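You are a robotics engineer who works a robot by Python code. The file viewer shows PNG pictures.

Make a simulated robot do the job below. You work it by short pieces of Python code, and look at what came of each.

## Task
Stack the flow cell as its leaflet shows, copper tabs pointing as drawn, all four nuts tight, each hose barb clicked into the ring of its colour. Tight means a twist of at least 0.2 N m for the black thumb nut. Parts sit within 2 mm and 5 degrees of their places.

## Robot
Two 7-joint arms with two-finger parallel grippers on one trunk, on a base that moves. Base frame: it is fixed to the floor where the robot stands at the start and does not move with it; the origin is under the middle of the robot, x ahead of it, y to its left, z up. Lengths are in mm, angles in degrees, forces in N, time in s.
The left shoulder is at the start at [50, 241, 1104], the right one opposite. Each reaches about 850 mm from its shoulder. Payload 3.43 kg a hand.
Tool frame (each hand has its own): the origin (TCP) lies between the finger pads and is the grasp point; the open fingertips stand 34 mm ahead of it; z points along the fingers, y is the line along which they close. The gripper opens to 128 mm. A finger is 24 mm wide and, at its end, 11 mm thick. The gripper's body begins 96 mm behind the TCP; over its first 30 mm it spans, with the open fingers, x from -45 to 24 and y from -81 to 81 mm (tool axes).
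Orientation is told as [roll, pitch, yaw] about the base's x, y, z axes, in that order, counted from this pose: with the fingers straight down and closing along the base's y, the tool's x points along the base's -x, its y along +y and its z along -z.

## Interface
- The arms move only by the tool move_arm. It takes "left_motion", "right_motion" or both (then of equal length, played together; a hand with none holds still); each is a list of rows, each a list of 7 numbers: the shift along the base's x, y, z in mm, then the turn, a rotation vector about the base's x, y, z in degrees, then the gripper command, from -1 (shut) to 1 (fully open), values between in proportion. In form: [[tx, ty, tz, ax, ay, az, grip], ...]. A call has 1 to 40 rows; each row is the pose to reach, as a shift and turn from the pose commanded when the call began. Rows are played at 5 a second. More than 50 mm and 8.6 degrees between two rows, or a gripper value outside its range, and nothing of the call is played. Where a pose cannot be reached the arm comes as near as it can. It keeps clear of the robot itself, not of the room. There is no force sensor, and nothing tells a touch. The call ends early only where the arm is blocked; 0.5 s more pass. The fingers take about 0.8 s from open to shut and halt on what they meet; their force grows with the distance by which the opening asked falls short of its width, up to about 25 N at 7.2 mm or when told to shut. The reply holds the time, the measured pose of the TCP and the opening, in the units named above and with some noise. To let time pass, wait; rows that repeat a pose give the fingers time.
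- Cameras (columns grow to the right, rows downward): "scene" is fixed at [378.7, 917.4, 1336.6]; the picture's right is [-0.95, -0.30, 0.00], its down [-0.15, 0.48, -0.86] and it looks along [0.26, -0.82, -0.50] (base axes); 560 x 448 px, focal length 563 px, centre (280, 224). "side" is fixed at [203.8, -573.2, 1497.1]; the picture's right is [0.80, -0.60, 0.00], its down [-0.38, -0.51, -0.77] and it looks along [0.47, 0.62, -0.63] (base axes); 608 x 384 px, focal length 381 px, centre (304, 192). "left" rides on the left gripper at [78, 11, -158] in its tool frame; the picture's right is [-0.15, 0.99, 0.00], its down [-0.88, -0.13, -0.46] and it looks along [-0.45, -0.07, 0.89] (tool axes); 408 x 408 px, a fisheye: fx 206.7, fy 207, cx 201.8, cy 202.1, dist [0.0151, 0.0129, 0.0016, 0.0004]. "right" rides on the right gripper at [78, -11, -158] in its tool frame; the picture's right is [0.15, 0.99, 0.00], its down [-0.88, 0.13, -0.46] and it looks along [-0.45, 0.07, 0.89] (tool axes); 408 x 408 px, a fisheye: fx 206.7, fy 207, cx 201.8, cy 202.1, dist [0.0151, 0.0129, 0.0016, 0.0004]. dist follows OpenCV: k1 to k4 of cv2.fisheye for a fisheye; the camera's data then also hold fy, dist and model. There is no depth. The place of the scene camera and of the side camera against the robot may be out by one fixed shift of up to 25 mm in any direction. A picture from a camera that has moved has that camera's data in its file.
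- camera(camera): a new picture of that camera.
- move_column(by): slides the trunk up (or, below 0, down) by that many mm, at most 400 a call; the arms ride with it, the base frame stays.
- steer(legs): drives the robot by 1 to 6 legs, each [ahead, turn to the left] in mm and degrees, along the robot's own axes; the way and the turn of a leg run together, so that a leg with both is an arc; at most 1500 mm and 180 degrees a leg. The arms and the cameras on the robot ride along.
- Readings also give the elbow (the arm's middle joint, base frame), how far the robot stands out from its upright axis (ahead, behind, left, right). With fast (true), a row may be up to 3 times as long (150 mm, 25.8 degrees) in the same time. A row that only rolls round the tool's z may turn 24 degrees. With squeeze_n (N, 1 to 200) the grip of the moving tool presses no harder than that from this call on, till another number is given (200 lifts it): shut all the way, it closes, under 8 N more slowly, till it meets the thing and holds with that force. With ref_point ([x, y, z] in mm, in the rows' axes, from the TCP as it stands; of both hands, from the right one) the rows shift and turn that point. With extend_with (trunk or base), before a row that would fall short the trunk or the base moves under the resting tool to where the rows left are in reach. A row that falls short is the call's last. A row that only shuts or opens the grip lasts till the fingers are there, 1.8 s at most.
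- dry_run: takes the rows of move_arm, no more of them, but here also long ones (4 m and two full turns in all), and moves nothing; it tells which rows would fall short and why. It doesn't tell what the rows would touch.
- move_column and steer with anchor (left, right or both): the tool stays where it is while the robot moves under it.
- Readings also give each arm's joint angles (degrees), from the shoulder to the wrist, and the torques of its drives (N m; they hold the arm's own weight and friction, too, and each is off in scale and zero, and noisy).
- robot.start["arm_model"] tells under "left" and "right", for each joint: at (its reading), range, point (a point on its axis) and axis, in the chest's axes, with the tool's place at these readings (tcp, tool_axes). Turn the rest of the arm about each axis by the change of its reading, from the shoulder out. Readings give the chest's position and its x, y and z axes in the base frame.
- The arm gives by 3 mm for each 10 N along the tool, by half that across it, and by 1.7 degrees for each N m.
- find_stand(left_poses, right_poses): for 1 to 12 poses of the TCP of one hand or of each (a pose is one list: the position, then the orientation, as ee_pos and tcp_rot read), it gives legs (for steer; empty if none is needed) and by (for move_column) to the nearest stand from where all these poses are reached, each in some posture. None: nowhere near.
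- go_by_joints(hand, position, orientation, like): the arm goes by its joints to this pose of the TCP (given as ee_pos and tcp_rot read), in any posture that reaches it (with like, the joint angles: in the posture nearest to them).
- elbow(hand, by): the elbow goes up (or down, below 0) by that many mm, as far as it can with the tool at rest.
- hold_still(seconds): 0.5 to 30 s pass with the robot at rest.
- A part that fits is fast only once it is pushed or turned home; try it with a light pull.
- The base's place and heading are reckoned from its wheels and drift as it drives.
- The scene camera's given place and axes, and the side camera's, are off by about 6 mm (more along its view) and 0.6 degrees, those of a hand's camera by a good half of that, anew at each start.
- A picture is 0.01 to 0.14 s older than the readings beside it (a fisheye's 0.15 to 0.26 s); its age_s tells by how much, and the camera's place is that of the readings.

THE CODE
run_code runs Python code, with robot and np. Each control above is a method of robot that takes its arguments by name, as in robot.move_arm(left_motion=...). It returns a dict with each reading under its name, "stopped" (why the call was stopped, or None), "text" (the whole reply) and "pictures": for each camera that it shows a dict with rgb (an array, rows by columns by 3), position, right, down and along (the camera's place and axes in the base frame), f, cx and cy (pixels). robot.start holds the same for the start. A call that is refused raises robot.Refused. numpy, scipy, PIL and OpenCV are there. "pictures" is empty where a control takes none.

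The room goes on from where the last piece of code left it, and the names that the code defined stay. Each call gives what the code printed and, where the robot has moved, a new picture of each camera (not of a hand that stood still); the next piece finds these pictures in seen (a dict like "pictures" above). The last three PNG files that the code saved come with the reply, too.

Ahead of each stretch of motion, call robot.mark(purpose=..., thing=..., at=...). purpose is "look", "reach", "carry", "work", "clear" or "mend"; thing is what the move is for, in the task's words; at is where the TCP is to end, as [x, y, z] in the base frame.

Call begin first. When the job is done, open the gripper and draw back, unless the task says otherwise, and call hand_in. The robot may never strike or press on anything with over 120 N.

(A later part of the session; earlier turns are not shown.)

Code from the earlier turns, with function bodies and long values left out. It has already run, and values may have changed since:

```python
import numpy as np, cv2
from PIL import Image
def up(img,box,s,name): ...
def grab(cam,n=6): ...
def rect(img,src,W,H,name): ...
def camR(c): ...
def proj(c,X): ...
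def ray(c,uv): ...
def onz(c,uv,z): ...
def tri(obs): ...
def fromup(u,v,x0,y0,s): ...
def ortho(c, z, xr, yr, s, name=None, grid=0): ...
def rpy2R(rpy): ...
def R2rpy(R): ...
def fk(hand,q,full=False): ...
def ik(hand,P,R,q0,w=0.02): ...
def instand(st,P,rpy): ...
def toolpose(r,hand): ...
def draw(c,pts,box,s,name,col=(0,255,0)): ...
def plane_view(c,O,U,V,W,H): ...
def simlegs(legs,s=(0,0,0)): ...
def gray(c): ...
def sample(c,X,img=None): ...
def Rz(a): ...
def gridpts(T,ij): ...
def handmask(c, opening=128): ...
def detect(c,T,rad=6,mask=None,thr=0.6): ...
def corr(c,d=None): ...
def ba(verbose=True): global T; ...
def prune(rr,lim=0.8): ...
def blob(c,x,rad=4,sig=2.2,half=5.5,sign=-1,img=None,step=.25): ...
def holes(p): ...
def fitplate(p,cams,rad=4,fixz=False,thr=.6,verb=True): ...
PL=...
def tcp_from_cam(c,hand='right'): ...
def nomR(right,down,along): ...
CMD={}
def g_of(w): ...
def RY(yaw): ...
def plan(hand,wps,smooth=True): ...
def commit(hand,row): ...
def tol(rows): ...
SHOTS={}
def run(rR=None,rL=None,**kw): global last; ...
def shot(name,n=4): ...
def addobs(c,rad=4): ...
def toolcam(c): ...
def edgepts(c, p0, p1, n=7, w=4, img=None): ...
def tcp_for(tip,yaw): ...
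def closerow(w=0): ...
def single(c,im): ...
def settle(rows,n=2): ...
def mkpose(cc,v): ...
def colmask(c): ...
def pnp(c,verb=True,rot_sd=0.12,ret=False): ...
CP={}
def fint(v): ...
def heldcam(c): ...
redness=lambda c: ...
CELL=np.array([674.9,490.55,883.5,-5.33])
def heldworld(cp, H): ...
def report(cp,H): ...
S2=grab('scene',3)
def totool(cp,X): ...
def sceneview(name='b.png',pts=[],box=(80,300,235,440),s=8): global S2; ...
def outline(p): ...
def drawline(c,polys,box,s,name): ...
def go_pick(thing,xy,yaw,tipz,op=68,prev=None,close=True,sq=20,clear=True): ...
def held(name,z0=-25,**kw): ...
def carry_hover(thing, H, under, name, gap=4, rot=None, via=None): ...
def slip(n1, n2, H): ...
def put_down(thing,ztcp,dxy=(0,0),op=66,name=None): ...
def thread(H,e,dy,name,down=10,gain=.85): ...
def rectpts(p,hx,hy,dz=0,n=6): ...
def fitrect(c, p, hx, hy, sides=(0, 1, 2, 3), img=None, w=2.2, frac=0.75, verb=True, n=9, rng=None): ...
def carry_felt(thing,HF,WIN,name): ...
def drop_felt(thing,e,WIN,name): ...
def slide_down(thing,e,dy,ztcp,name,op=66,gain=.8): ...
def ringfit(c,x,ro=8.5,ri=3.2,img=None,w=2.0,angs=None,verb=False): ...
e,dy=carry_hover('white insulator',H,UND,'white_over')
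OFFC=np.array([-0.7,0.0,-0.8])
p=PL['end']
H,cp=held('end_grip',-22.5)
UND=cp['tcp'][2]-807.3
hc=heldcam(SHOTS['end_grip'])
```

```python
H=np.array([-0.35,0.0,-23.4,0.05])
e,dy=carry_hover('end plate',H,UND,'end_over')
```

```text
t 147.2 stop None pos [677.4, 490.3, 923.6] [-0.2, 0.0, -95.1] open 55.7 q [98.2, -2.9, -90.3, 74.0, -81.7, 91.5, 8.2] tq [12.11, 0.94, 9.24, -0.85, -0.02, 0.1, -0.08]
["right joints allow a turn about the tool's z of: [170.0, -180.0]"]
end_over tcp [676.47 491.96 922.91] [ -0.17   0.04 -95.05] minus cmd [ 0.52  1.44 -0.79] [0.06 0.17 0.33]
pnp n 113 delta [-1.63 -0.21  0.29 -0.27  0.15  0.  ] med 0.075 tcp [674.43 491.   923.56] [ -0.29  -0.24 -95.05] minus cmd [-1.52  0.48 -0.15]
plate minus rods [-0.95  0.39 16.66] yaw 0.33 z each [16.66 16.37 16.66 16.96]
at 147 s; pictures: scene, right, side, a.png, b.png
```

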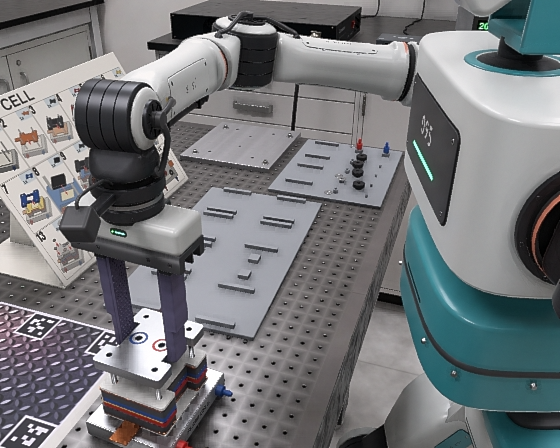

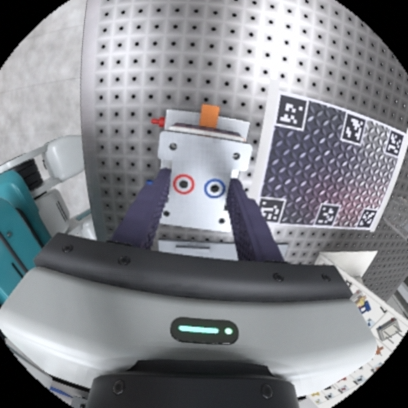

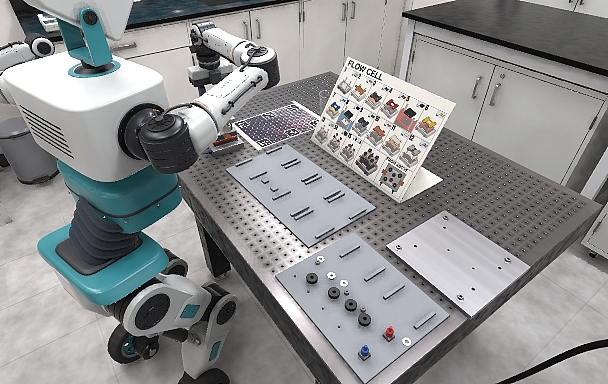

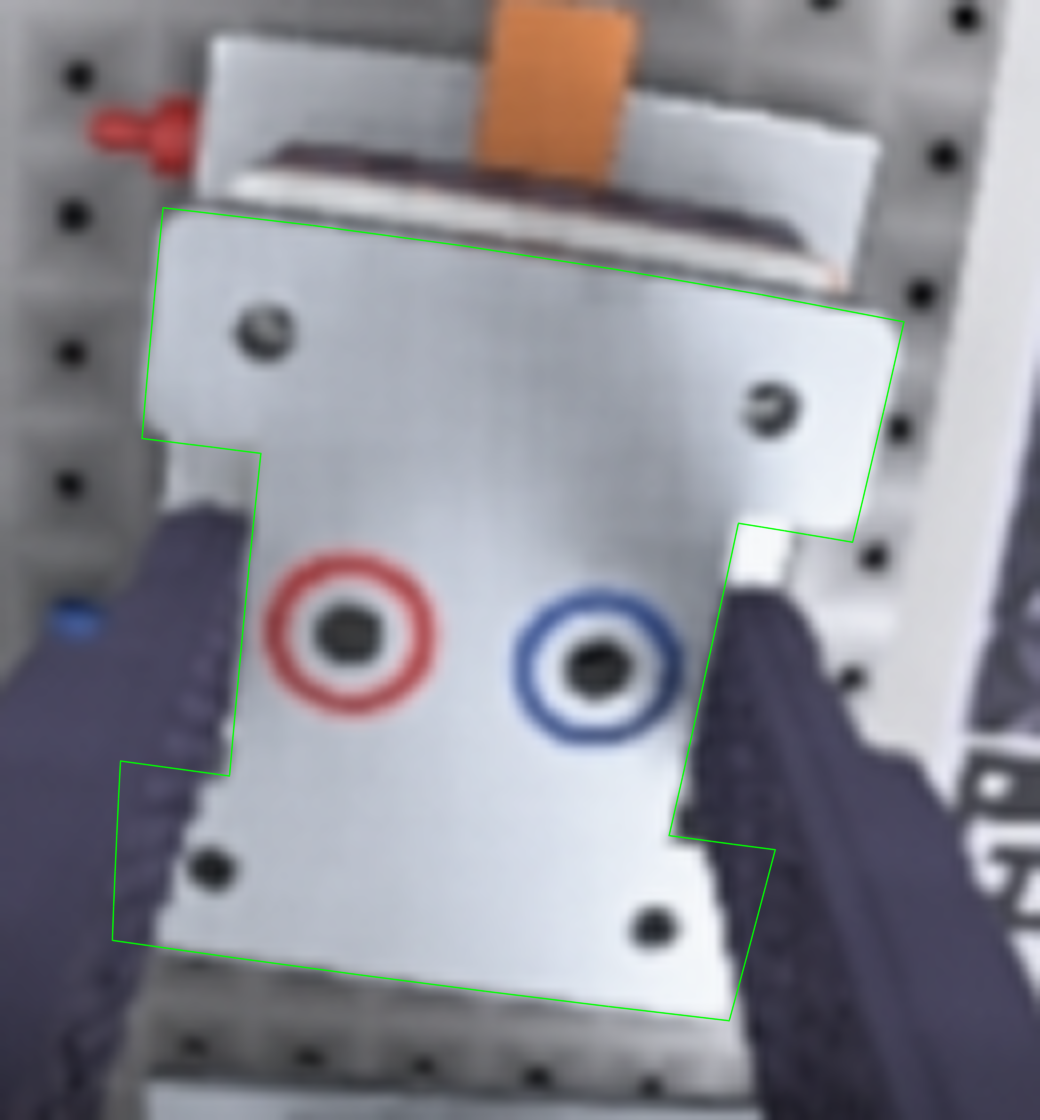

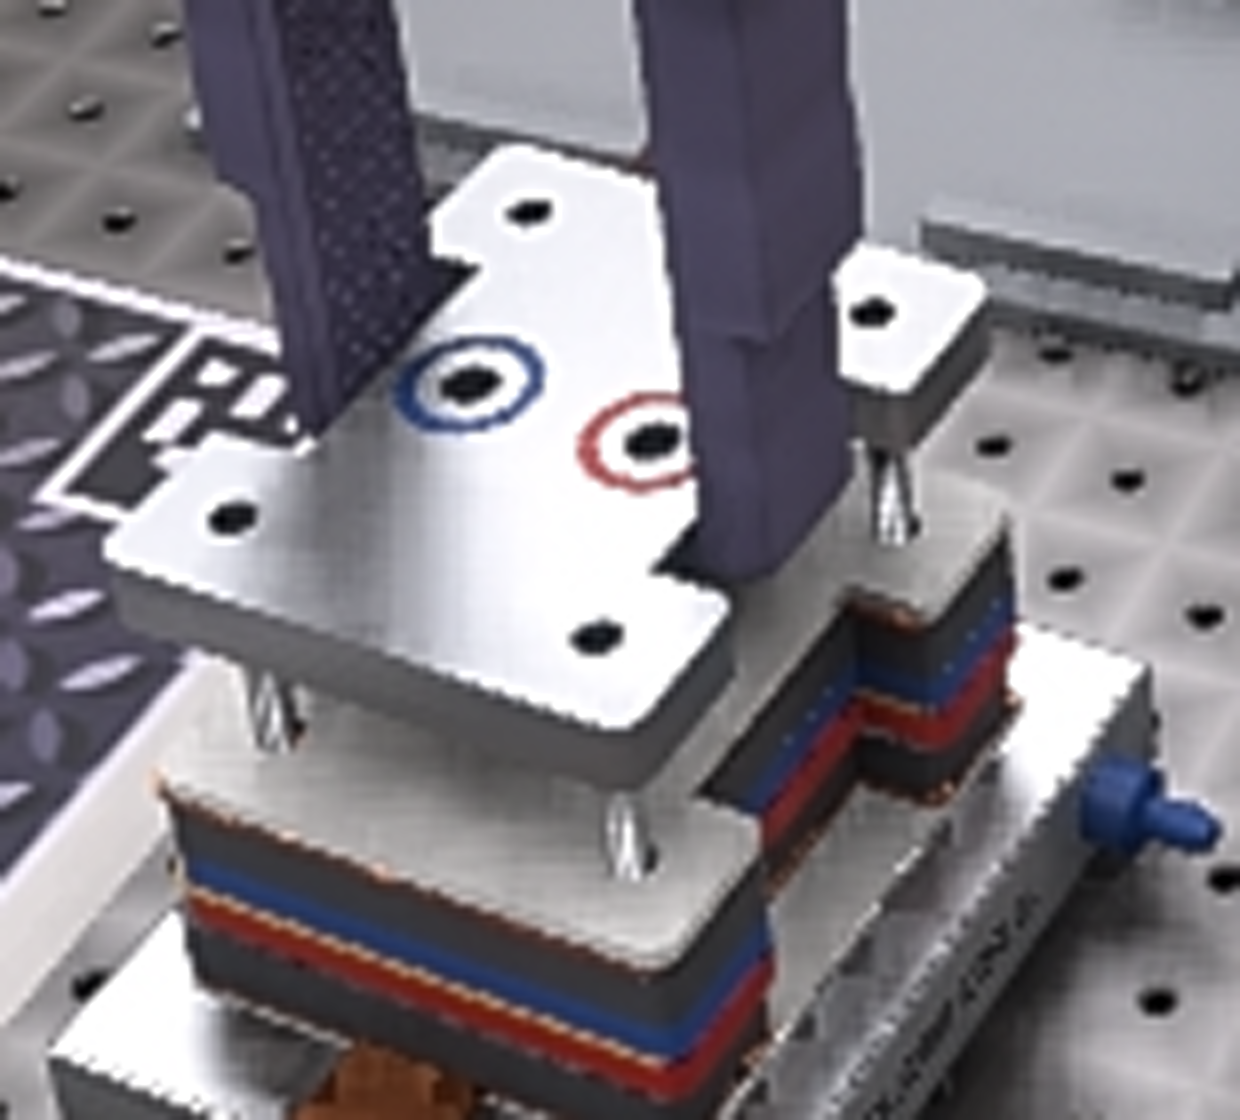

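```python
def Sfixed(S_):
    q=corr(S_); q['cx']=q['cx']-0.13; q['cy']=q['cy']+0.02; return q
AC=np.array([0.83,0.56]); 
for z in (899.5,900.2):
    q=fitplate([CELL[0],CELL[1],z,CELL[3]],[Sfixed(S2)],fixz=True); print(q[:2]-CELL[:2],'across',(q[:2]-CELL[:2])@AC,'hand across',e[:2]@AC)
for nm,uv,z,eh in (('g1_over',(610,647),898.4,(-1.04,-1.19)),('red_over',(599,679),893.6,(-.15,1.56)),('red_on',(609,724),884,(-.12,.37)),('g2_over',(602,651),897.1,(.45,.43)),('cu2_over',(617,704),889.5,(-2,.44)),('end',(597,637),900.2,(-.95,.39))):
    x=onz(Sfixed(S2),fromup(*uv,80,290,8),z)[0]-holes(CELL)[0]; print(nm,x[:2],'across',(x[:2]@AC).round(2),'hand',(np.array(eh)@AC).round(2))
```

```text
[675.43 490.72 899.5   -5.04] 4 rms 0.26
[0.53 0.17] across 0.5389975233102893 hand across -0.5667606425429976
[674.97 491.38 900.2   -5.04] 4 rms 0.23
[0.07 0.83] across 0.5214638326833597 hand across -0.5667606425429976
g1_over [-1.33  0.05] across -1.08 hand -1.53
red_over [0.04 1.51] across 0.88 hand 0.75
red_on [0.36 0.16] across 0.39 hand 0.11
g2_over [ 0.07 -0.11] across 0.0 hand 0.61
cu2_over [-2.04  1.29] across -0.97 hand -1.41
end [0.11 0.54] across 0.39 hand -0.57
at 147 s; pictures: none, as the robot has not moved
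```

```python
slide_down('end plate',np.array([0.0,0.4,0]),0.25,857.7+UND-0.3,'end')
```

```text
t 149.3 stop None pos [675.2, 489.7, 894.0] [-0.2, -0.1, -95.6] open 55.7 q [95.6, -2.6, -92.4, 75.0, -83.8, 88.9, 9.2] tq [12.59, 0.58, 8.99, -0.67, -0.05, 0.21, -0.03]
["right joints allow a turn about the tool's z of: [160.0, -180.0]"]
end_down tcp [675.14 491.66 894.59] [ -0.23  -0.03 -95.66] minus cmd [-0.8   1.46  0.98] [-0.    0.24 -0.1 ]
pnp n 101 delta [ 0.07 -0.25  0.4  -0.32  0.09  0.1 ] med 0.081 tcp [675.1  490.52 895.42] [ -0.29  -0.35 -95.56] minus cmd [-0.85  0.32  1.81]
t 150.1 stop None pos [675.2, 489.8, 894.1] [-0.1, -0.1, -95.6] open 65.7 q [95.6, -2.6, -92.4, 75.0, -83.8, 88.9, 9.2] tq [11.44, 1.68, 8.7, -0.62, 0.02, 0.14, -0.1]
["right joints allow a turn about the tool's z of: [160.0, -180.0]"]
end_rel tcp [675.09 491.73 894.71] [ -0.18  -0.03 -95.65] minus cmd [-0.85  1.53  1.1 ] [-0.01  0.19 -0.09]
pnp n 96 delta [-0.1  -0.17 -1.39 -0.34  0.01  0.1 ] med 0.083 tcp [675.11 490.61 893.77] [ -0.16  -0.37 -95.55] minus cmd [-0.83  0.41  0.16]
at 150 s; pictures: scene, right, side, c.png, a.png, b.png
```

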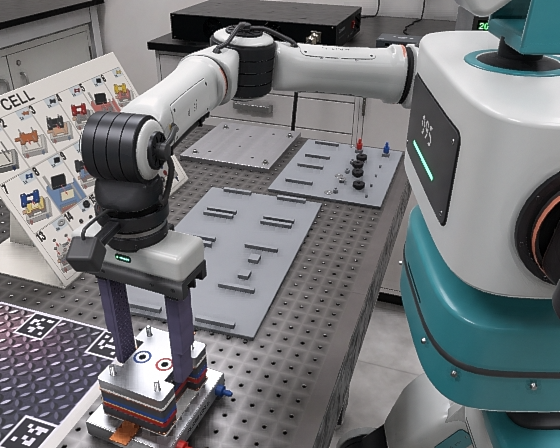

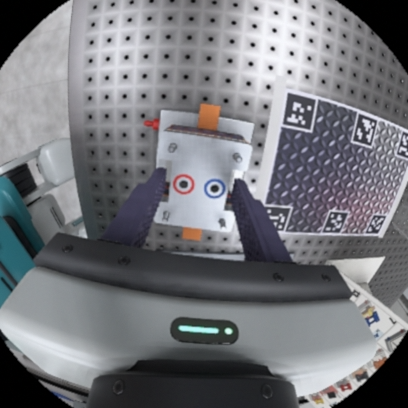

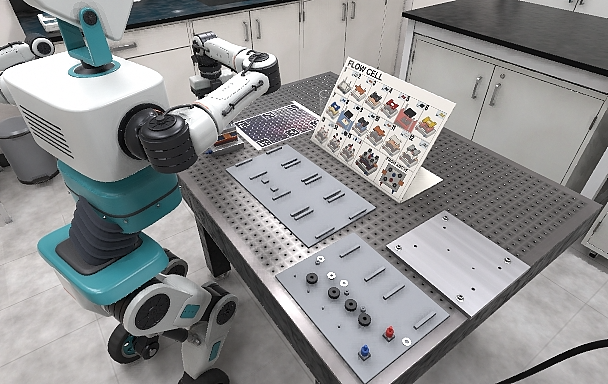

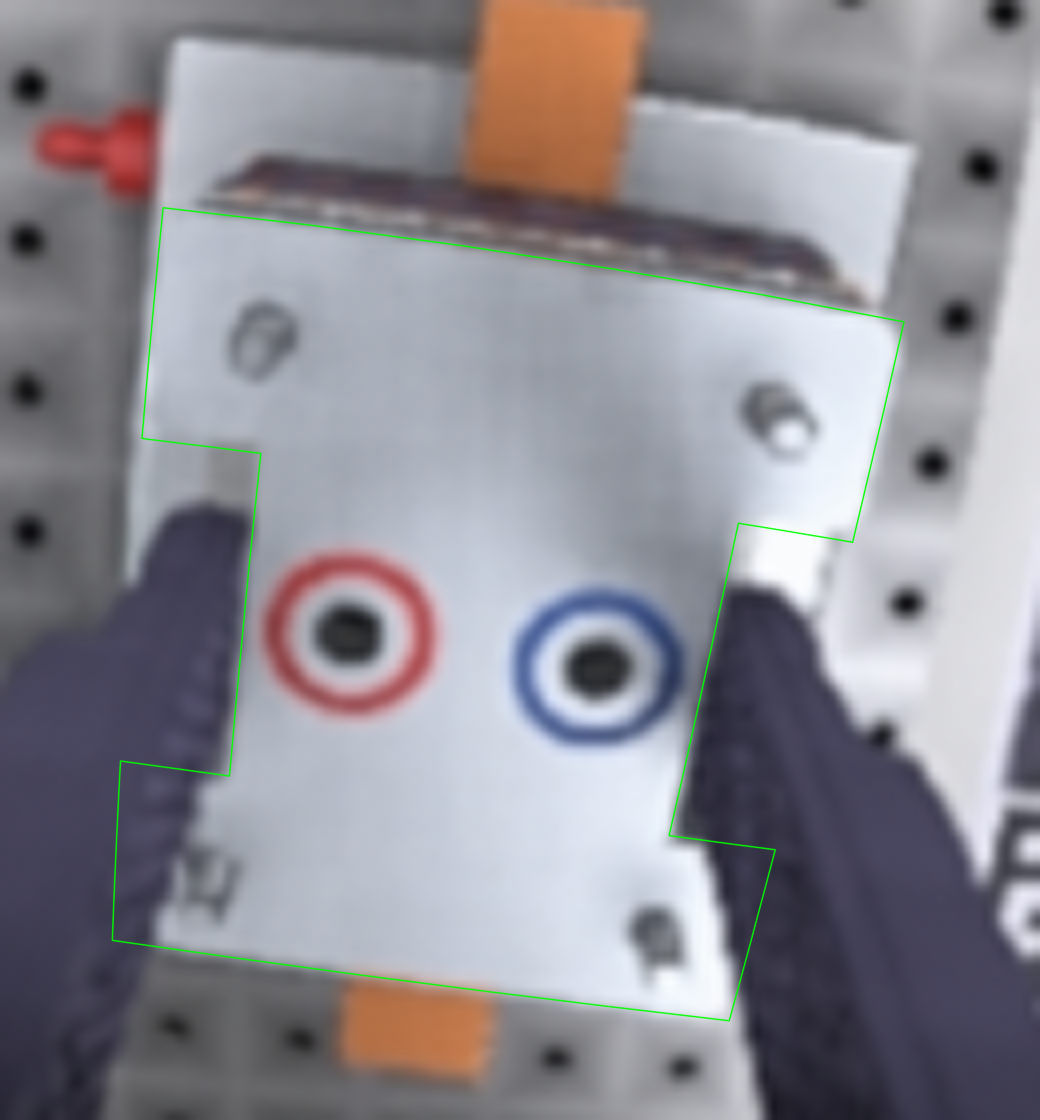

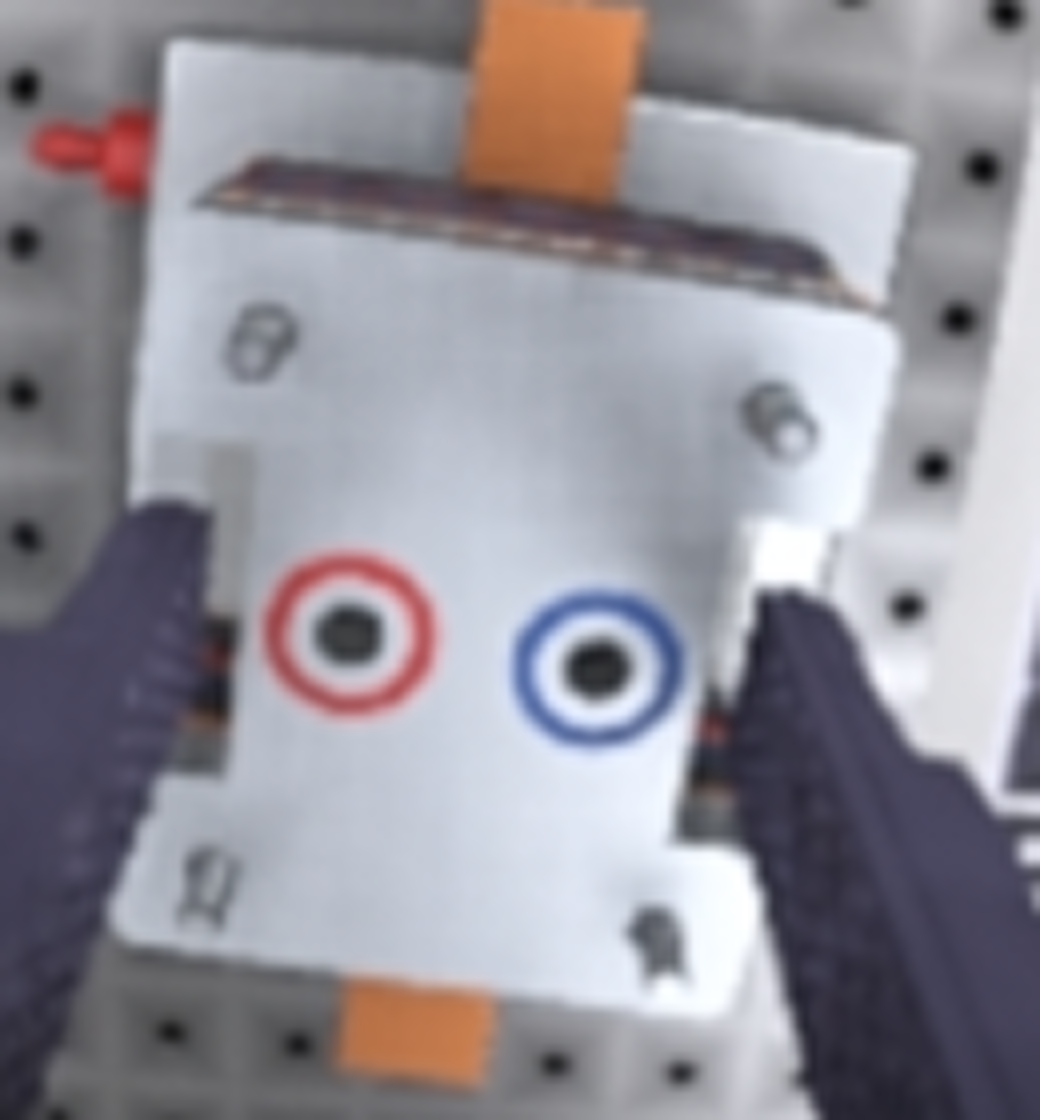

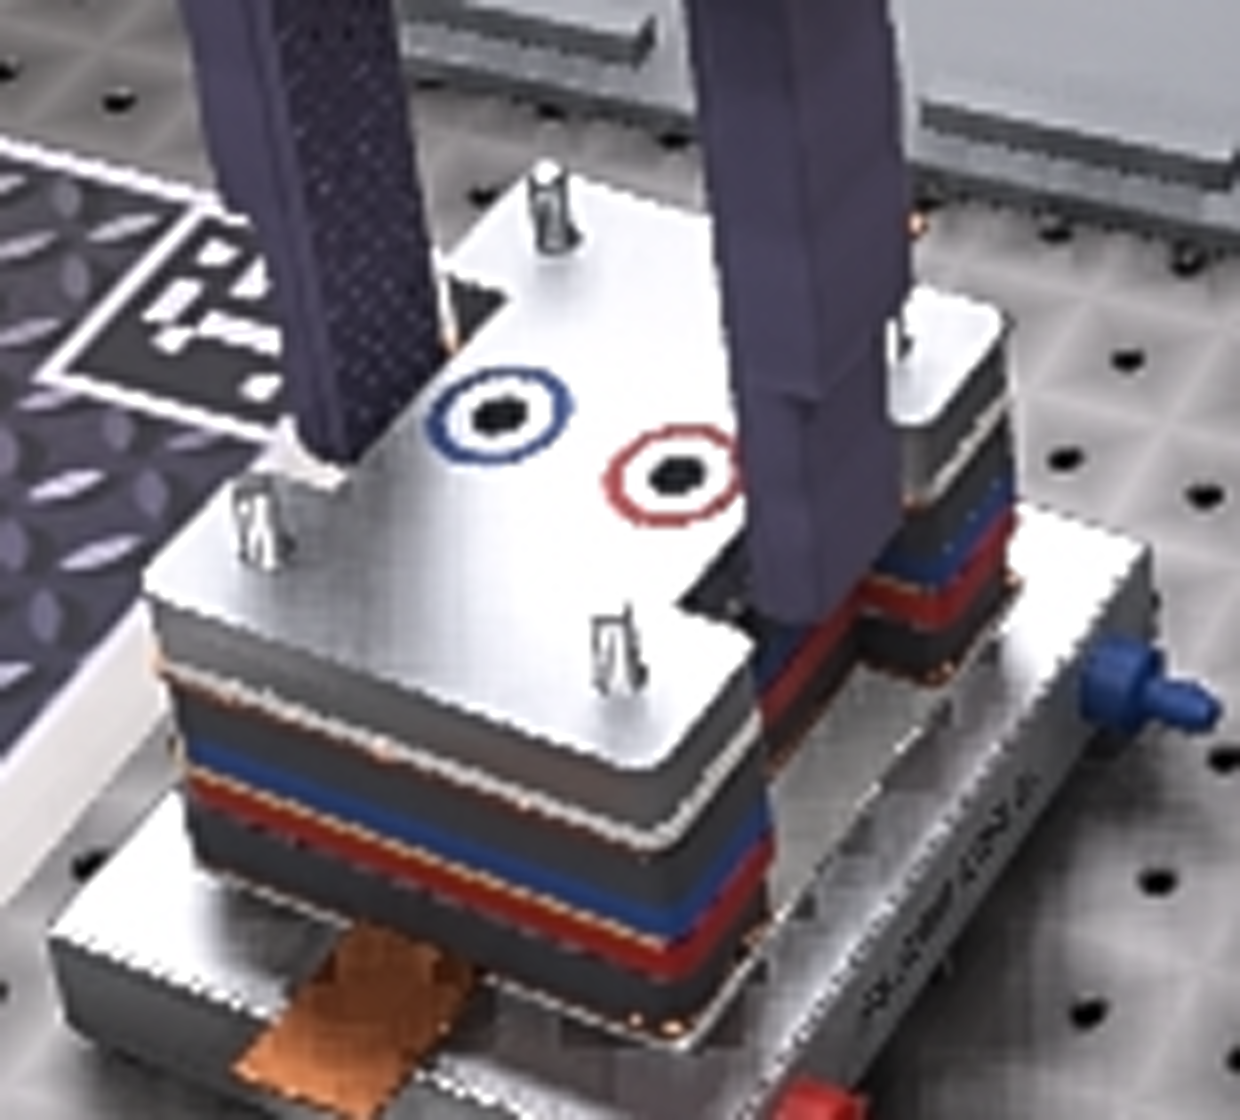

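```python
o1=ortho(CP['cu1_grip'],801,(520,635),(-300,-100),7,None,10)
o2=ortho(CP['cu1_hover'],801,(520,635),(-300,-100),7,None,10)
Image.fromarray(np.vstack([o1,o2])).save('a.png')
D3=grab('side',6); D3['hand']='side'; up(D3['rgb'],(295,245,425,370),10,'b.png')
S2=grab('scene',6); S2['hand']='scene'; up(S2['rgb'],(320,130,400,205),16,'c.png')
```

```text
at 150 s; pictures: a.png, b.png, c.png
```

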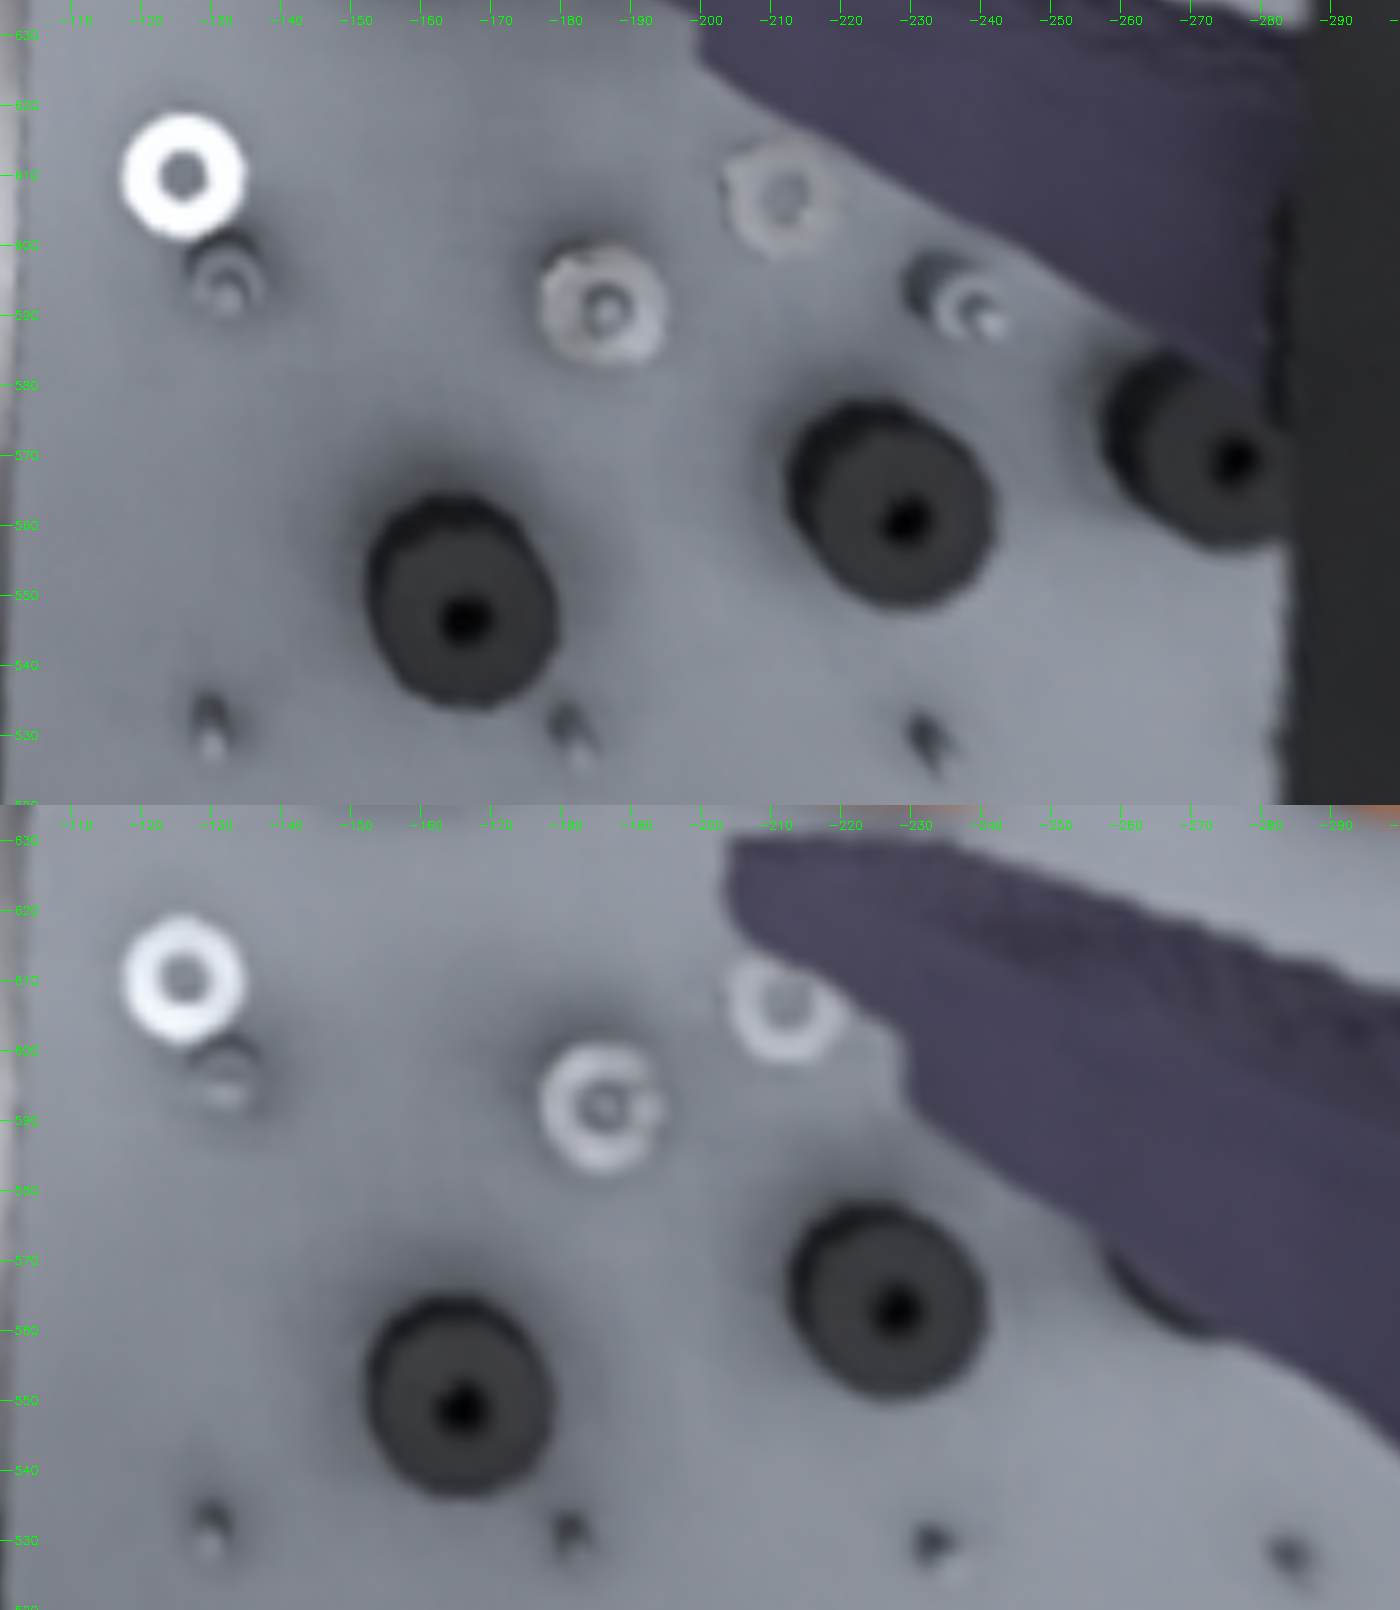

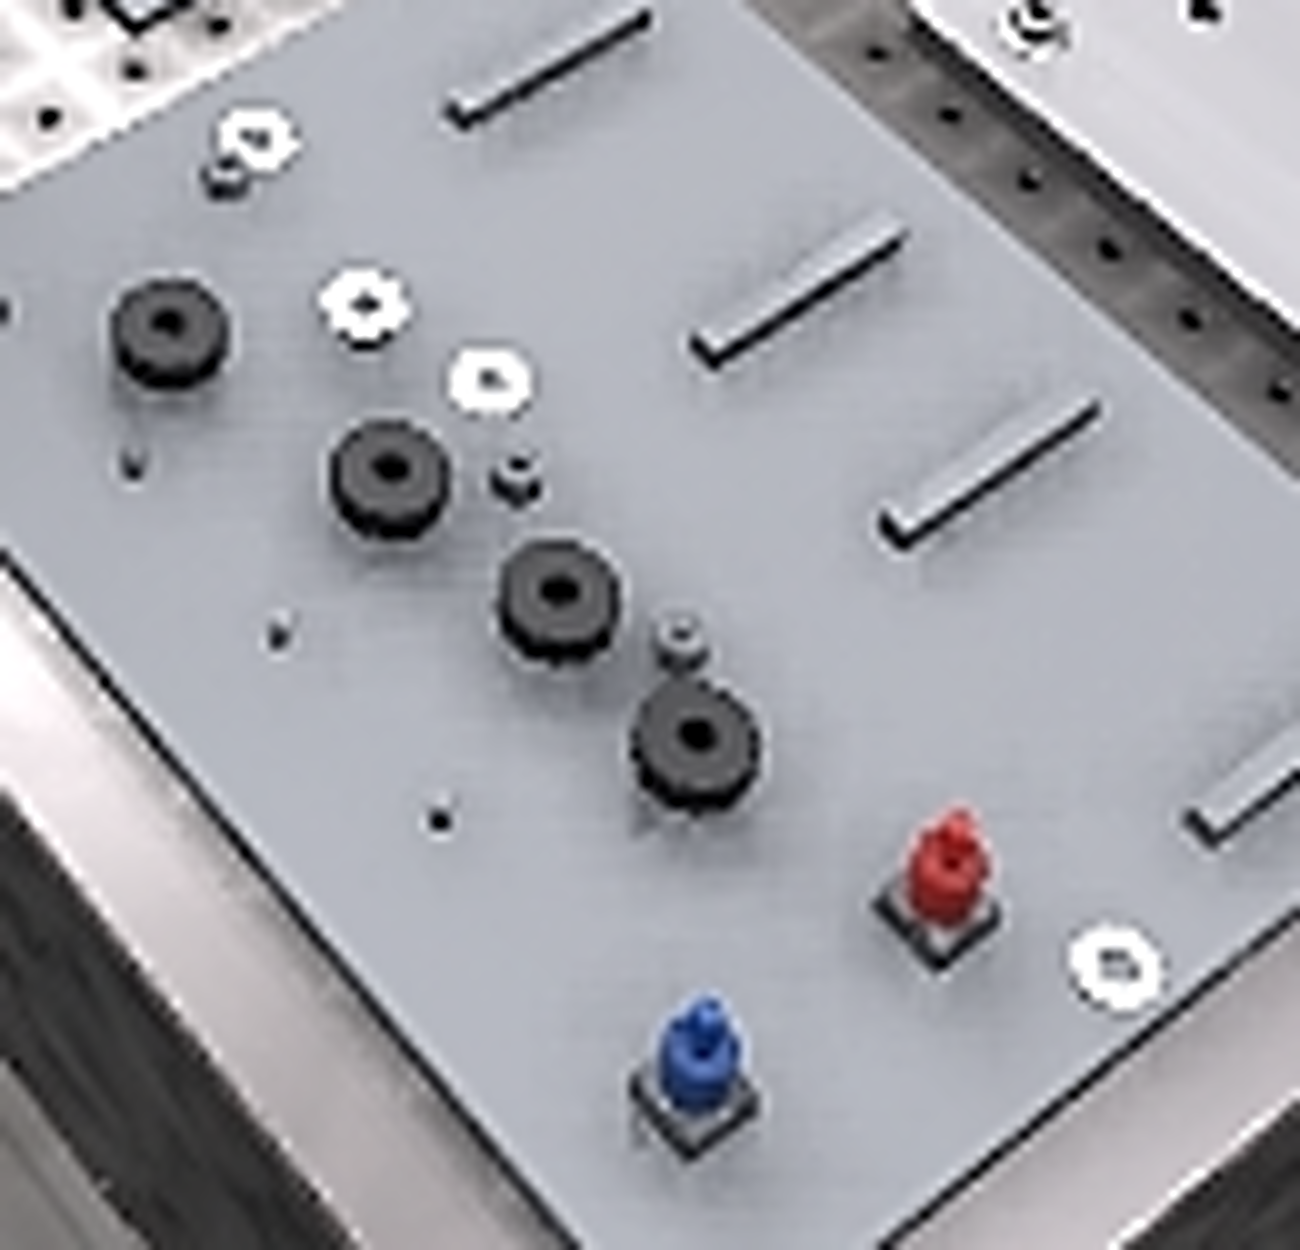

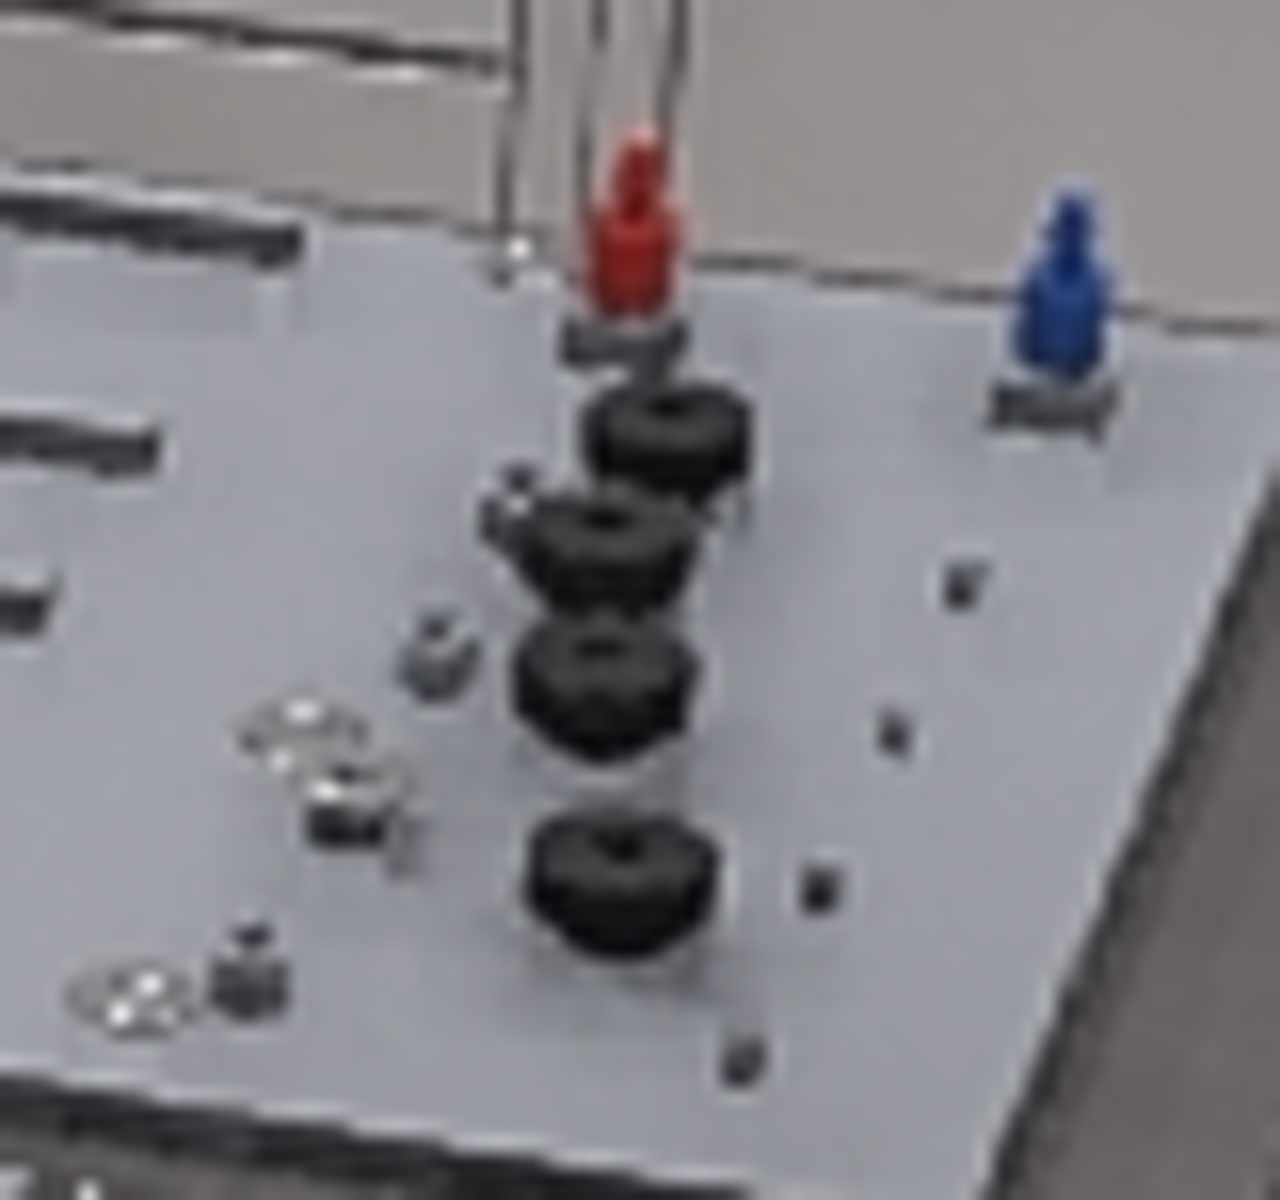

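```python
for nm in ('cu1_hover','cu1_low','cu1_grip'):
    cp=CP[nm]; print(nm)
    ringfit(cp,[610,-126.2,800.8],verb=True,angs=np.r_[-60:150:15]); ringfit(cp,[594.5,-184,808.8],verb=True); 
    for x in ([553,-164,815],[567,-223.5,815]): print(blob(cp,np.array(x,float),sig=2.5,half=6))
Sx,Dx=corr(S2),corr(D3)
NUT=[]
for a,b in (((620,845),(168,322)),((603,650),(392,467)),((605,517),(560,590)),((668,405),(698,735))):
    t=tri([(Sx,fromup(*a,320,130,16)),(Dx,fromup(*b,295,245,10))]); NUT.append(t[0]); print(t)
print('red tip',tri([(Sx,fromup(645,135,320,130,16)),(Dx,fromup(962,820,295,245,10))]),'blue tip',tri([(Sx,fromup(1075,195,320,130,16)),(Dx,fromup(710,1008,295,245,10))]))
print('w4',onz(Dx,fromup(1116,967,295,245,10),800.8),'w1',onz(Dx,fromup(256,139,295,245,10),800.8),'w3',onz(Dx,fromup(490,380,295,245,10),800.8))
```

```text
cu1_hover
ring [ 610.26 -126.05  800.8 ] 8.37 med 0.07
ring [ 594.38 -183.83  808.8 ] 8.51 med 0.19
(array([ 555.19, -163.49,  815.  ]), np.float32(0.9883839))
(array([ 568.58, -222.19,  815.  ]), np.float32(0.9952669))
cu1_low
ring [ 609.95 -126.17  800.8 ] 8.65 med 0.05
ring [ 594.6  -183.58  808.8 ] 8.38 med 0.16
(array([ 555.55, -163.11,  815.  ]), np.float32(0.9815168))
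(array([ 568.81, -221.25,  815.  ]), np.float32(0.9925093))
cu1_grip
ring [ 609.89 -126.22  800.8 ] 8.68 med 0.05
ring [ 594.54 -183.25  808.8 ] 8.42 med 0.21
(array([ 555.59, -162.89,  815.  ]), np.float32(0.9821398))
(array([ 568.76, -221.24,  815.  ]), np.float32(0.9877603))
(array([ 554.15, -164.29,  813.87]), [array([0.3, 0.2]), array([ 0.3, -0.2])])
(array([ 567.87, -223.99,  814.1 ]), [array([0.2, 0.1]), array([ 0.2, -0.2])])
(array([ 575.73, -268.43,  814.09]), [array([0.3, 0.2]), array([ 0.3, -0.3])])
(array([ 574.36, -310.44,  814.4 ]), [array([0.3, 0.2]), array([ 0.3, -0.3])])
red tip (array([ 589.62, -362.63,  835.16]), [array([0.1, 0.1]), array([ 0.1, -0.1])]) blue tip (array([ 524.92, -360.57,  834.67]), [array([0.2, 0.1]), array([ 0.2, -0.2])])
w4 [[ 609.22 -391.04  800.8 ]] w1 [[ 610.04 -126.53  800.8 ]] w3 [[ 606.88 -212.65  800.8 ]]
at 150 s; pictures: none, as the robot has not moved
```

```python
OFF=np.array([-0.8,0.3,-0.8])
r=go_pick('first washer',[594.5,-183.7],-93,805.8,op=29,sq=12)
c=shot('w2_grip'); cp=pnp(c); CP['w2_grip']=cp
up(c['rgb'],(170,155,230,210),18,'a.png')
D3=grab('side',3); D3['hand']='side'; sceneview(box=(325,150,375,200),s=20)
```

```text
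t 156.1 stop None pos [594.5, -184.0, 838.2] [-0.1, -0.1, -93.1] open 17.3 q [98.3, 127.4, -99.7, 122.4, -96.0, 90.2, -75.3] tq [-1.09, -2.37, 7.91, 1.06, -0.01, 0.18, -0.01]
["right joints allow a turn about the tool's z of: [250.0, -90.0]"]
w2_grip tcp [ 593.63 -182.53  839.51] [ -0.01  -0.01 -93.13] minus cmd [-2.07  1.49  0.51] [-0.01  0.01 -0.13]
pnp n 26 delta [-0.2  -1.07 -2.03  0.01 -0.17 -0.05] med 0.122 tcp [ 593.84 -183.59  837.49] [  0.16   0.   -93.17] minus cmd [-1.86  0.43 -1.51]
at 156 s; pictures: scene, right, side, a.png, b.png
```

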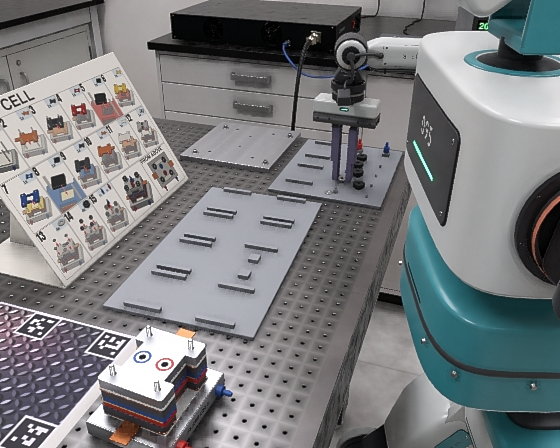

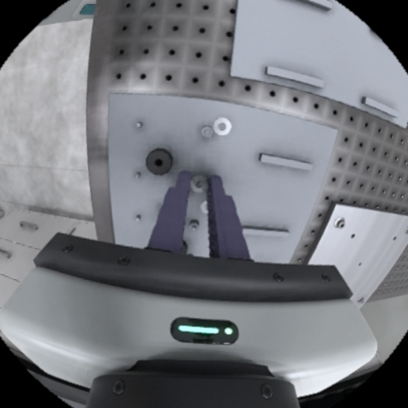

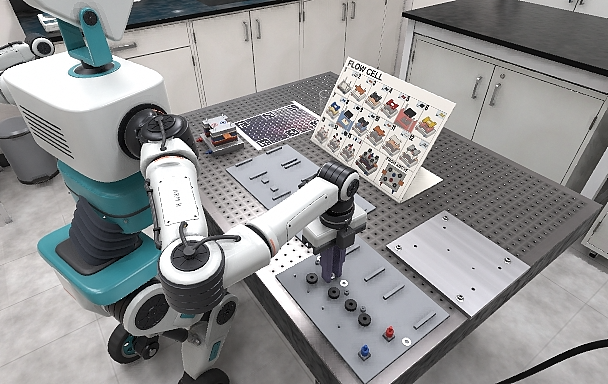

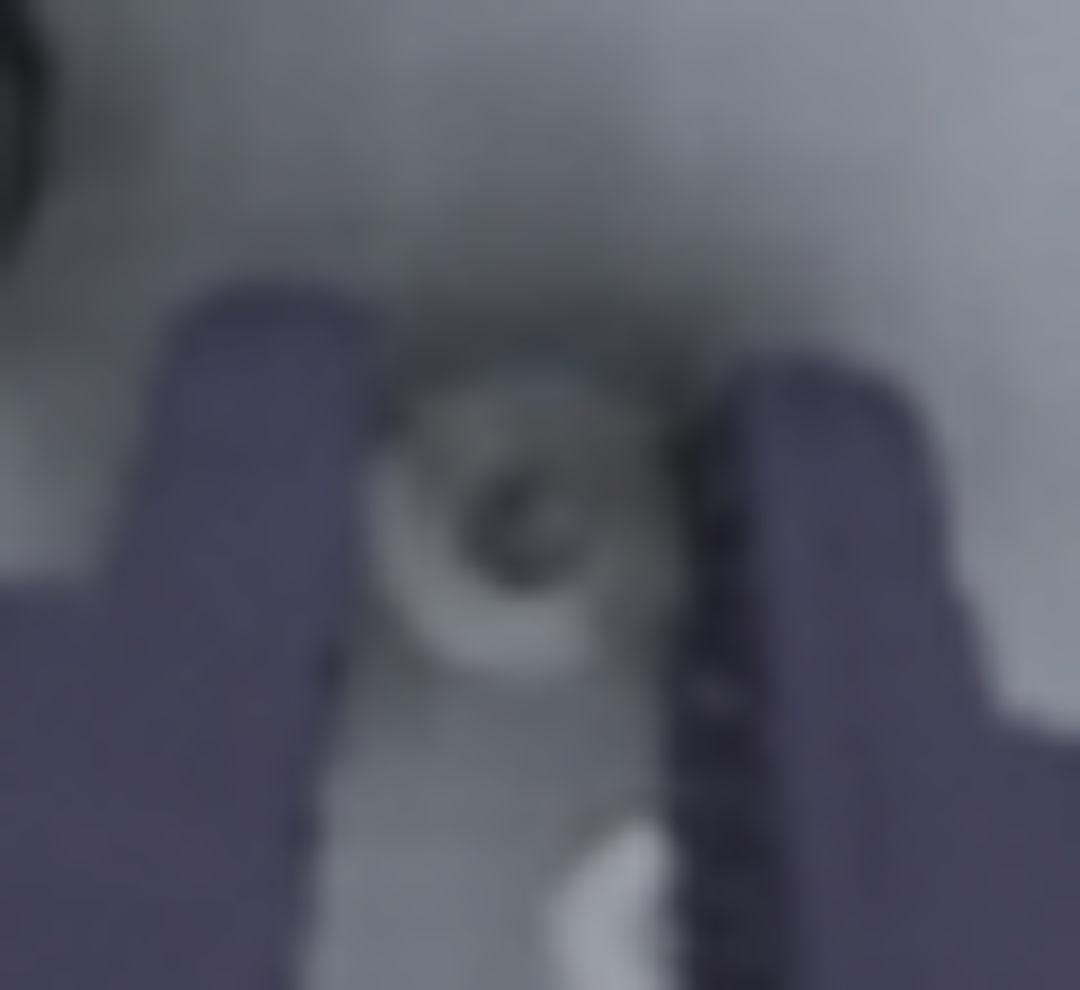

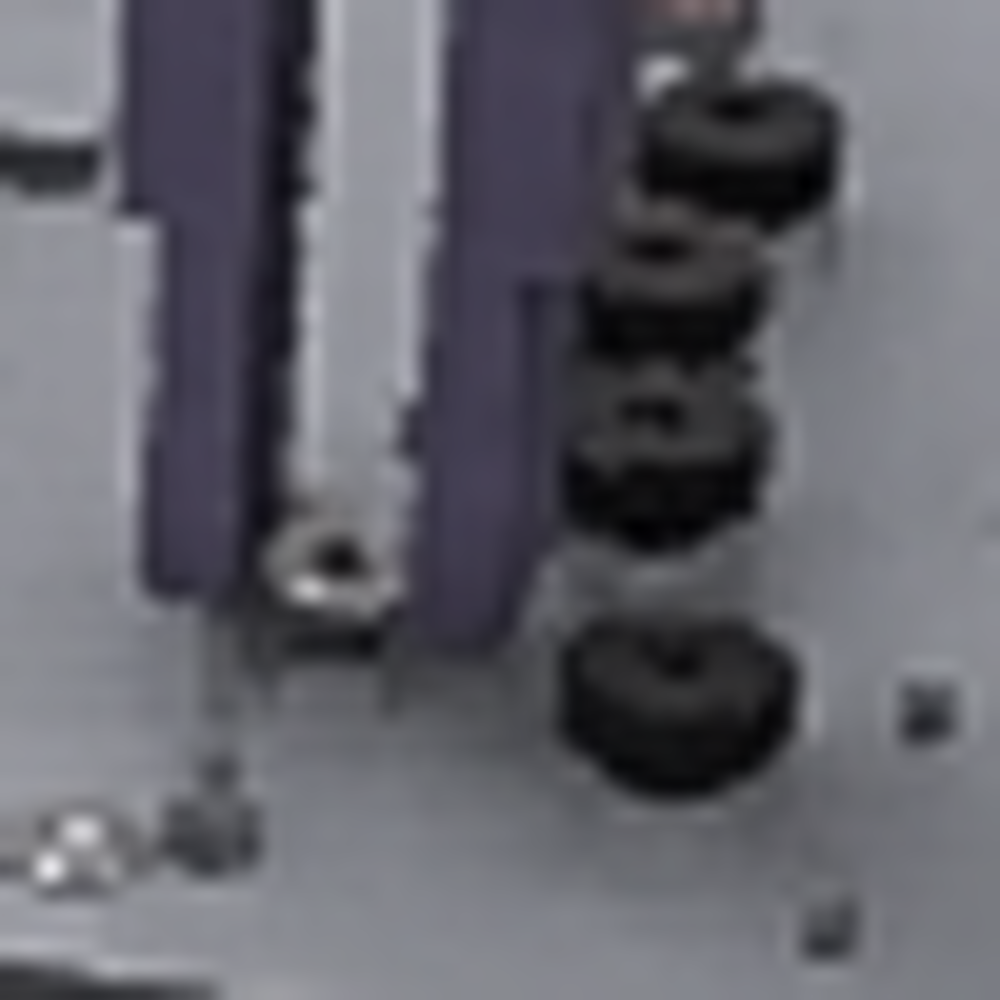

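```python
hc=heldcam(SHOTS['w2_grip']); zt=808.8-cp['tcp'][2]
print(blob(hc,np.array([0,0,zt]),sig=2.6,half=5.5)); print(onz(hc,fromup(528,533,170,155,18),zt))
RODS=holes(CELL)   # 0: near left, 1: far left, 2: far right, 3: near right
def carry_small(thing,HW,under,target,name,gap=4,rot=None,ztop=None,lift=25):
    P=CMD['right'][0]
    tg=np.r_[target[:2],target[2]+gap+under]-Rz(CELL[3])@np.r_[HW[:2],0]-OFFC
    robot.mark(purpose='carry',thing=thing,at=tg.tolist())
    d=tg[:2]-P[:2]; d/=np.linalg.norm(d); Rn=RY(-90+CELL[3]) if rot is None else rot
    zc=max(tg[2]+12,ztop or 0)
    wps=[(P+[0,0,lift],None,None,70),(P+np.r_[d*25,lift+35],None,None,170),(np.r_[tg[:2]-d*150,zc+3],Rn,None,240),(np.r_[tg[:2]-d*15,zc],None,None,170),(np.r_[tg[:2],zc-4],None,None,80),(tg,None,None,25 if zc-4-tg[2]<10 else 45)]
    r=run(settle(plan('right',wps),2))
    c=shot(name); cp=pnp(c); CP[name]=cp
    Rw=cp['Rt']@RY(-90).T; ctr=Rw@np.r_[HW[:2],-under]+cp['tcp']; e=ctr-target; print('underside minus target',e)
    return e,cp
def circ(x,r): a=np.radians(np.arange(0,361,15)); return np.c_[r*np.cos(a),r*np.sin(a),0*a]+x
def showsmall(cp,HW,target,radii=(8.5,3.5),s=18):
    Rw=cp['Rt']@RY(-90).T; x=Rw@HW[:3]+cp['tcp']
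    o1=draw(cp,[],(170,155,230,210),s,None); o2=drawline(cp,[circ(x,r_) for r_ in radii]+[circ(target,2.5)],(170,155,230,210),s,None)
    Image.fromarray(np.hstack([o1,o2])[:, :]).resize((1560,715)).save('a.png')
    global S2
    S2=grab('scene',3); S2['hand']='scene'; q=Sfixed(S2); u,v=np.round(proj(q,target)[0]).astype(int); box=(u-26,v-30,u+26,v+22)
    Image.fromarray(np.hstack([draw(q,[],box,15,None),drawline(q,[circ(x,r_) for r_ in radii]+[circ(target,2.5)],box,15,None)])).save('b.png')
HW=blob(hc,np.array([0,0,zt]),sig=2.6,half=5.5)[0]; print(HW)
OFFC=np.array([-0.7,0.8,-0.4])
if np.hypot(*HW[:2])<2:
    e,cp=carry_small('first washer',HW,-zt+1.5,RODS[1],'w2_over')
    showsmall(cp,HW,RODS[1])
```

```text
(array([ -1.17,   0.94, -28.69]), np.float32(0.62219614))
[[ -0.4   -0.11 -28.69]]
[ -1.17   0.94 -28.69]
t 161.8 stop None pos [709.2, 521.0, 918.0] [-0.1, -0.3, -95.3] open 17.2 q [96.8, -10.2, -89.7, 57.0, -83.8, 93.1, -1.2] tq [12.02, 1.26, 7.39, -0.17, -0.04, 0.07, -0.08]
["right joints allow a turn about the tool's z of: [170.0, -170.0]"]
w2_over tcp [709.17 521.43 918.77] [ -0.09  -0.21 -95.31] minus cmd [0.36 0.57 0.68] [-0.2   0.11  0.02]
pnp n 134 delta [ 0.24  0.85 -1.68 -0.28  0.19  0.06] med 0.082 tcp [708.96 521.5  917.46] [ -0.26  -0.51 -95.25] minus cmd [ 0.16  0.65 -0.63]
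underside minus target [ 0.69 -0.41  3.77]
at 162 s; pictures: scene, right, side, a.png, b.png
```

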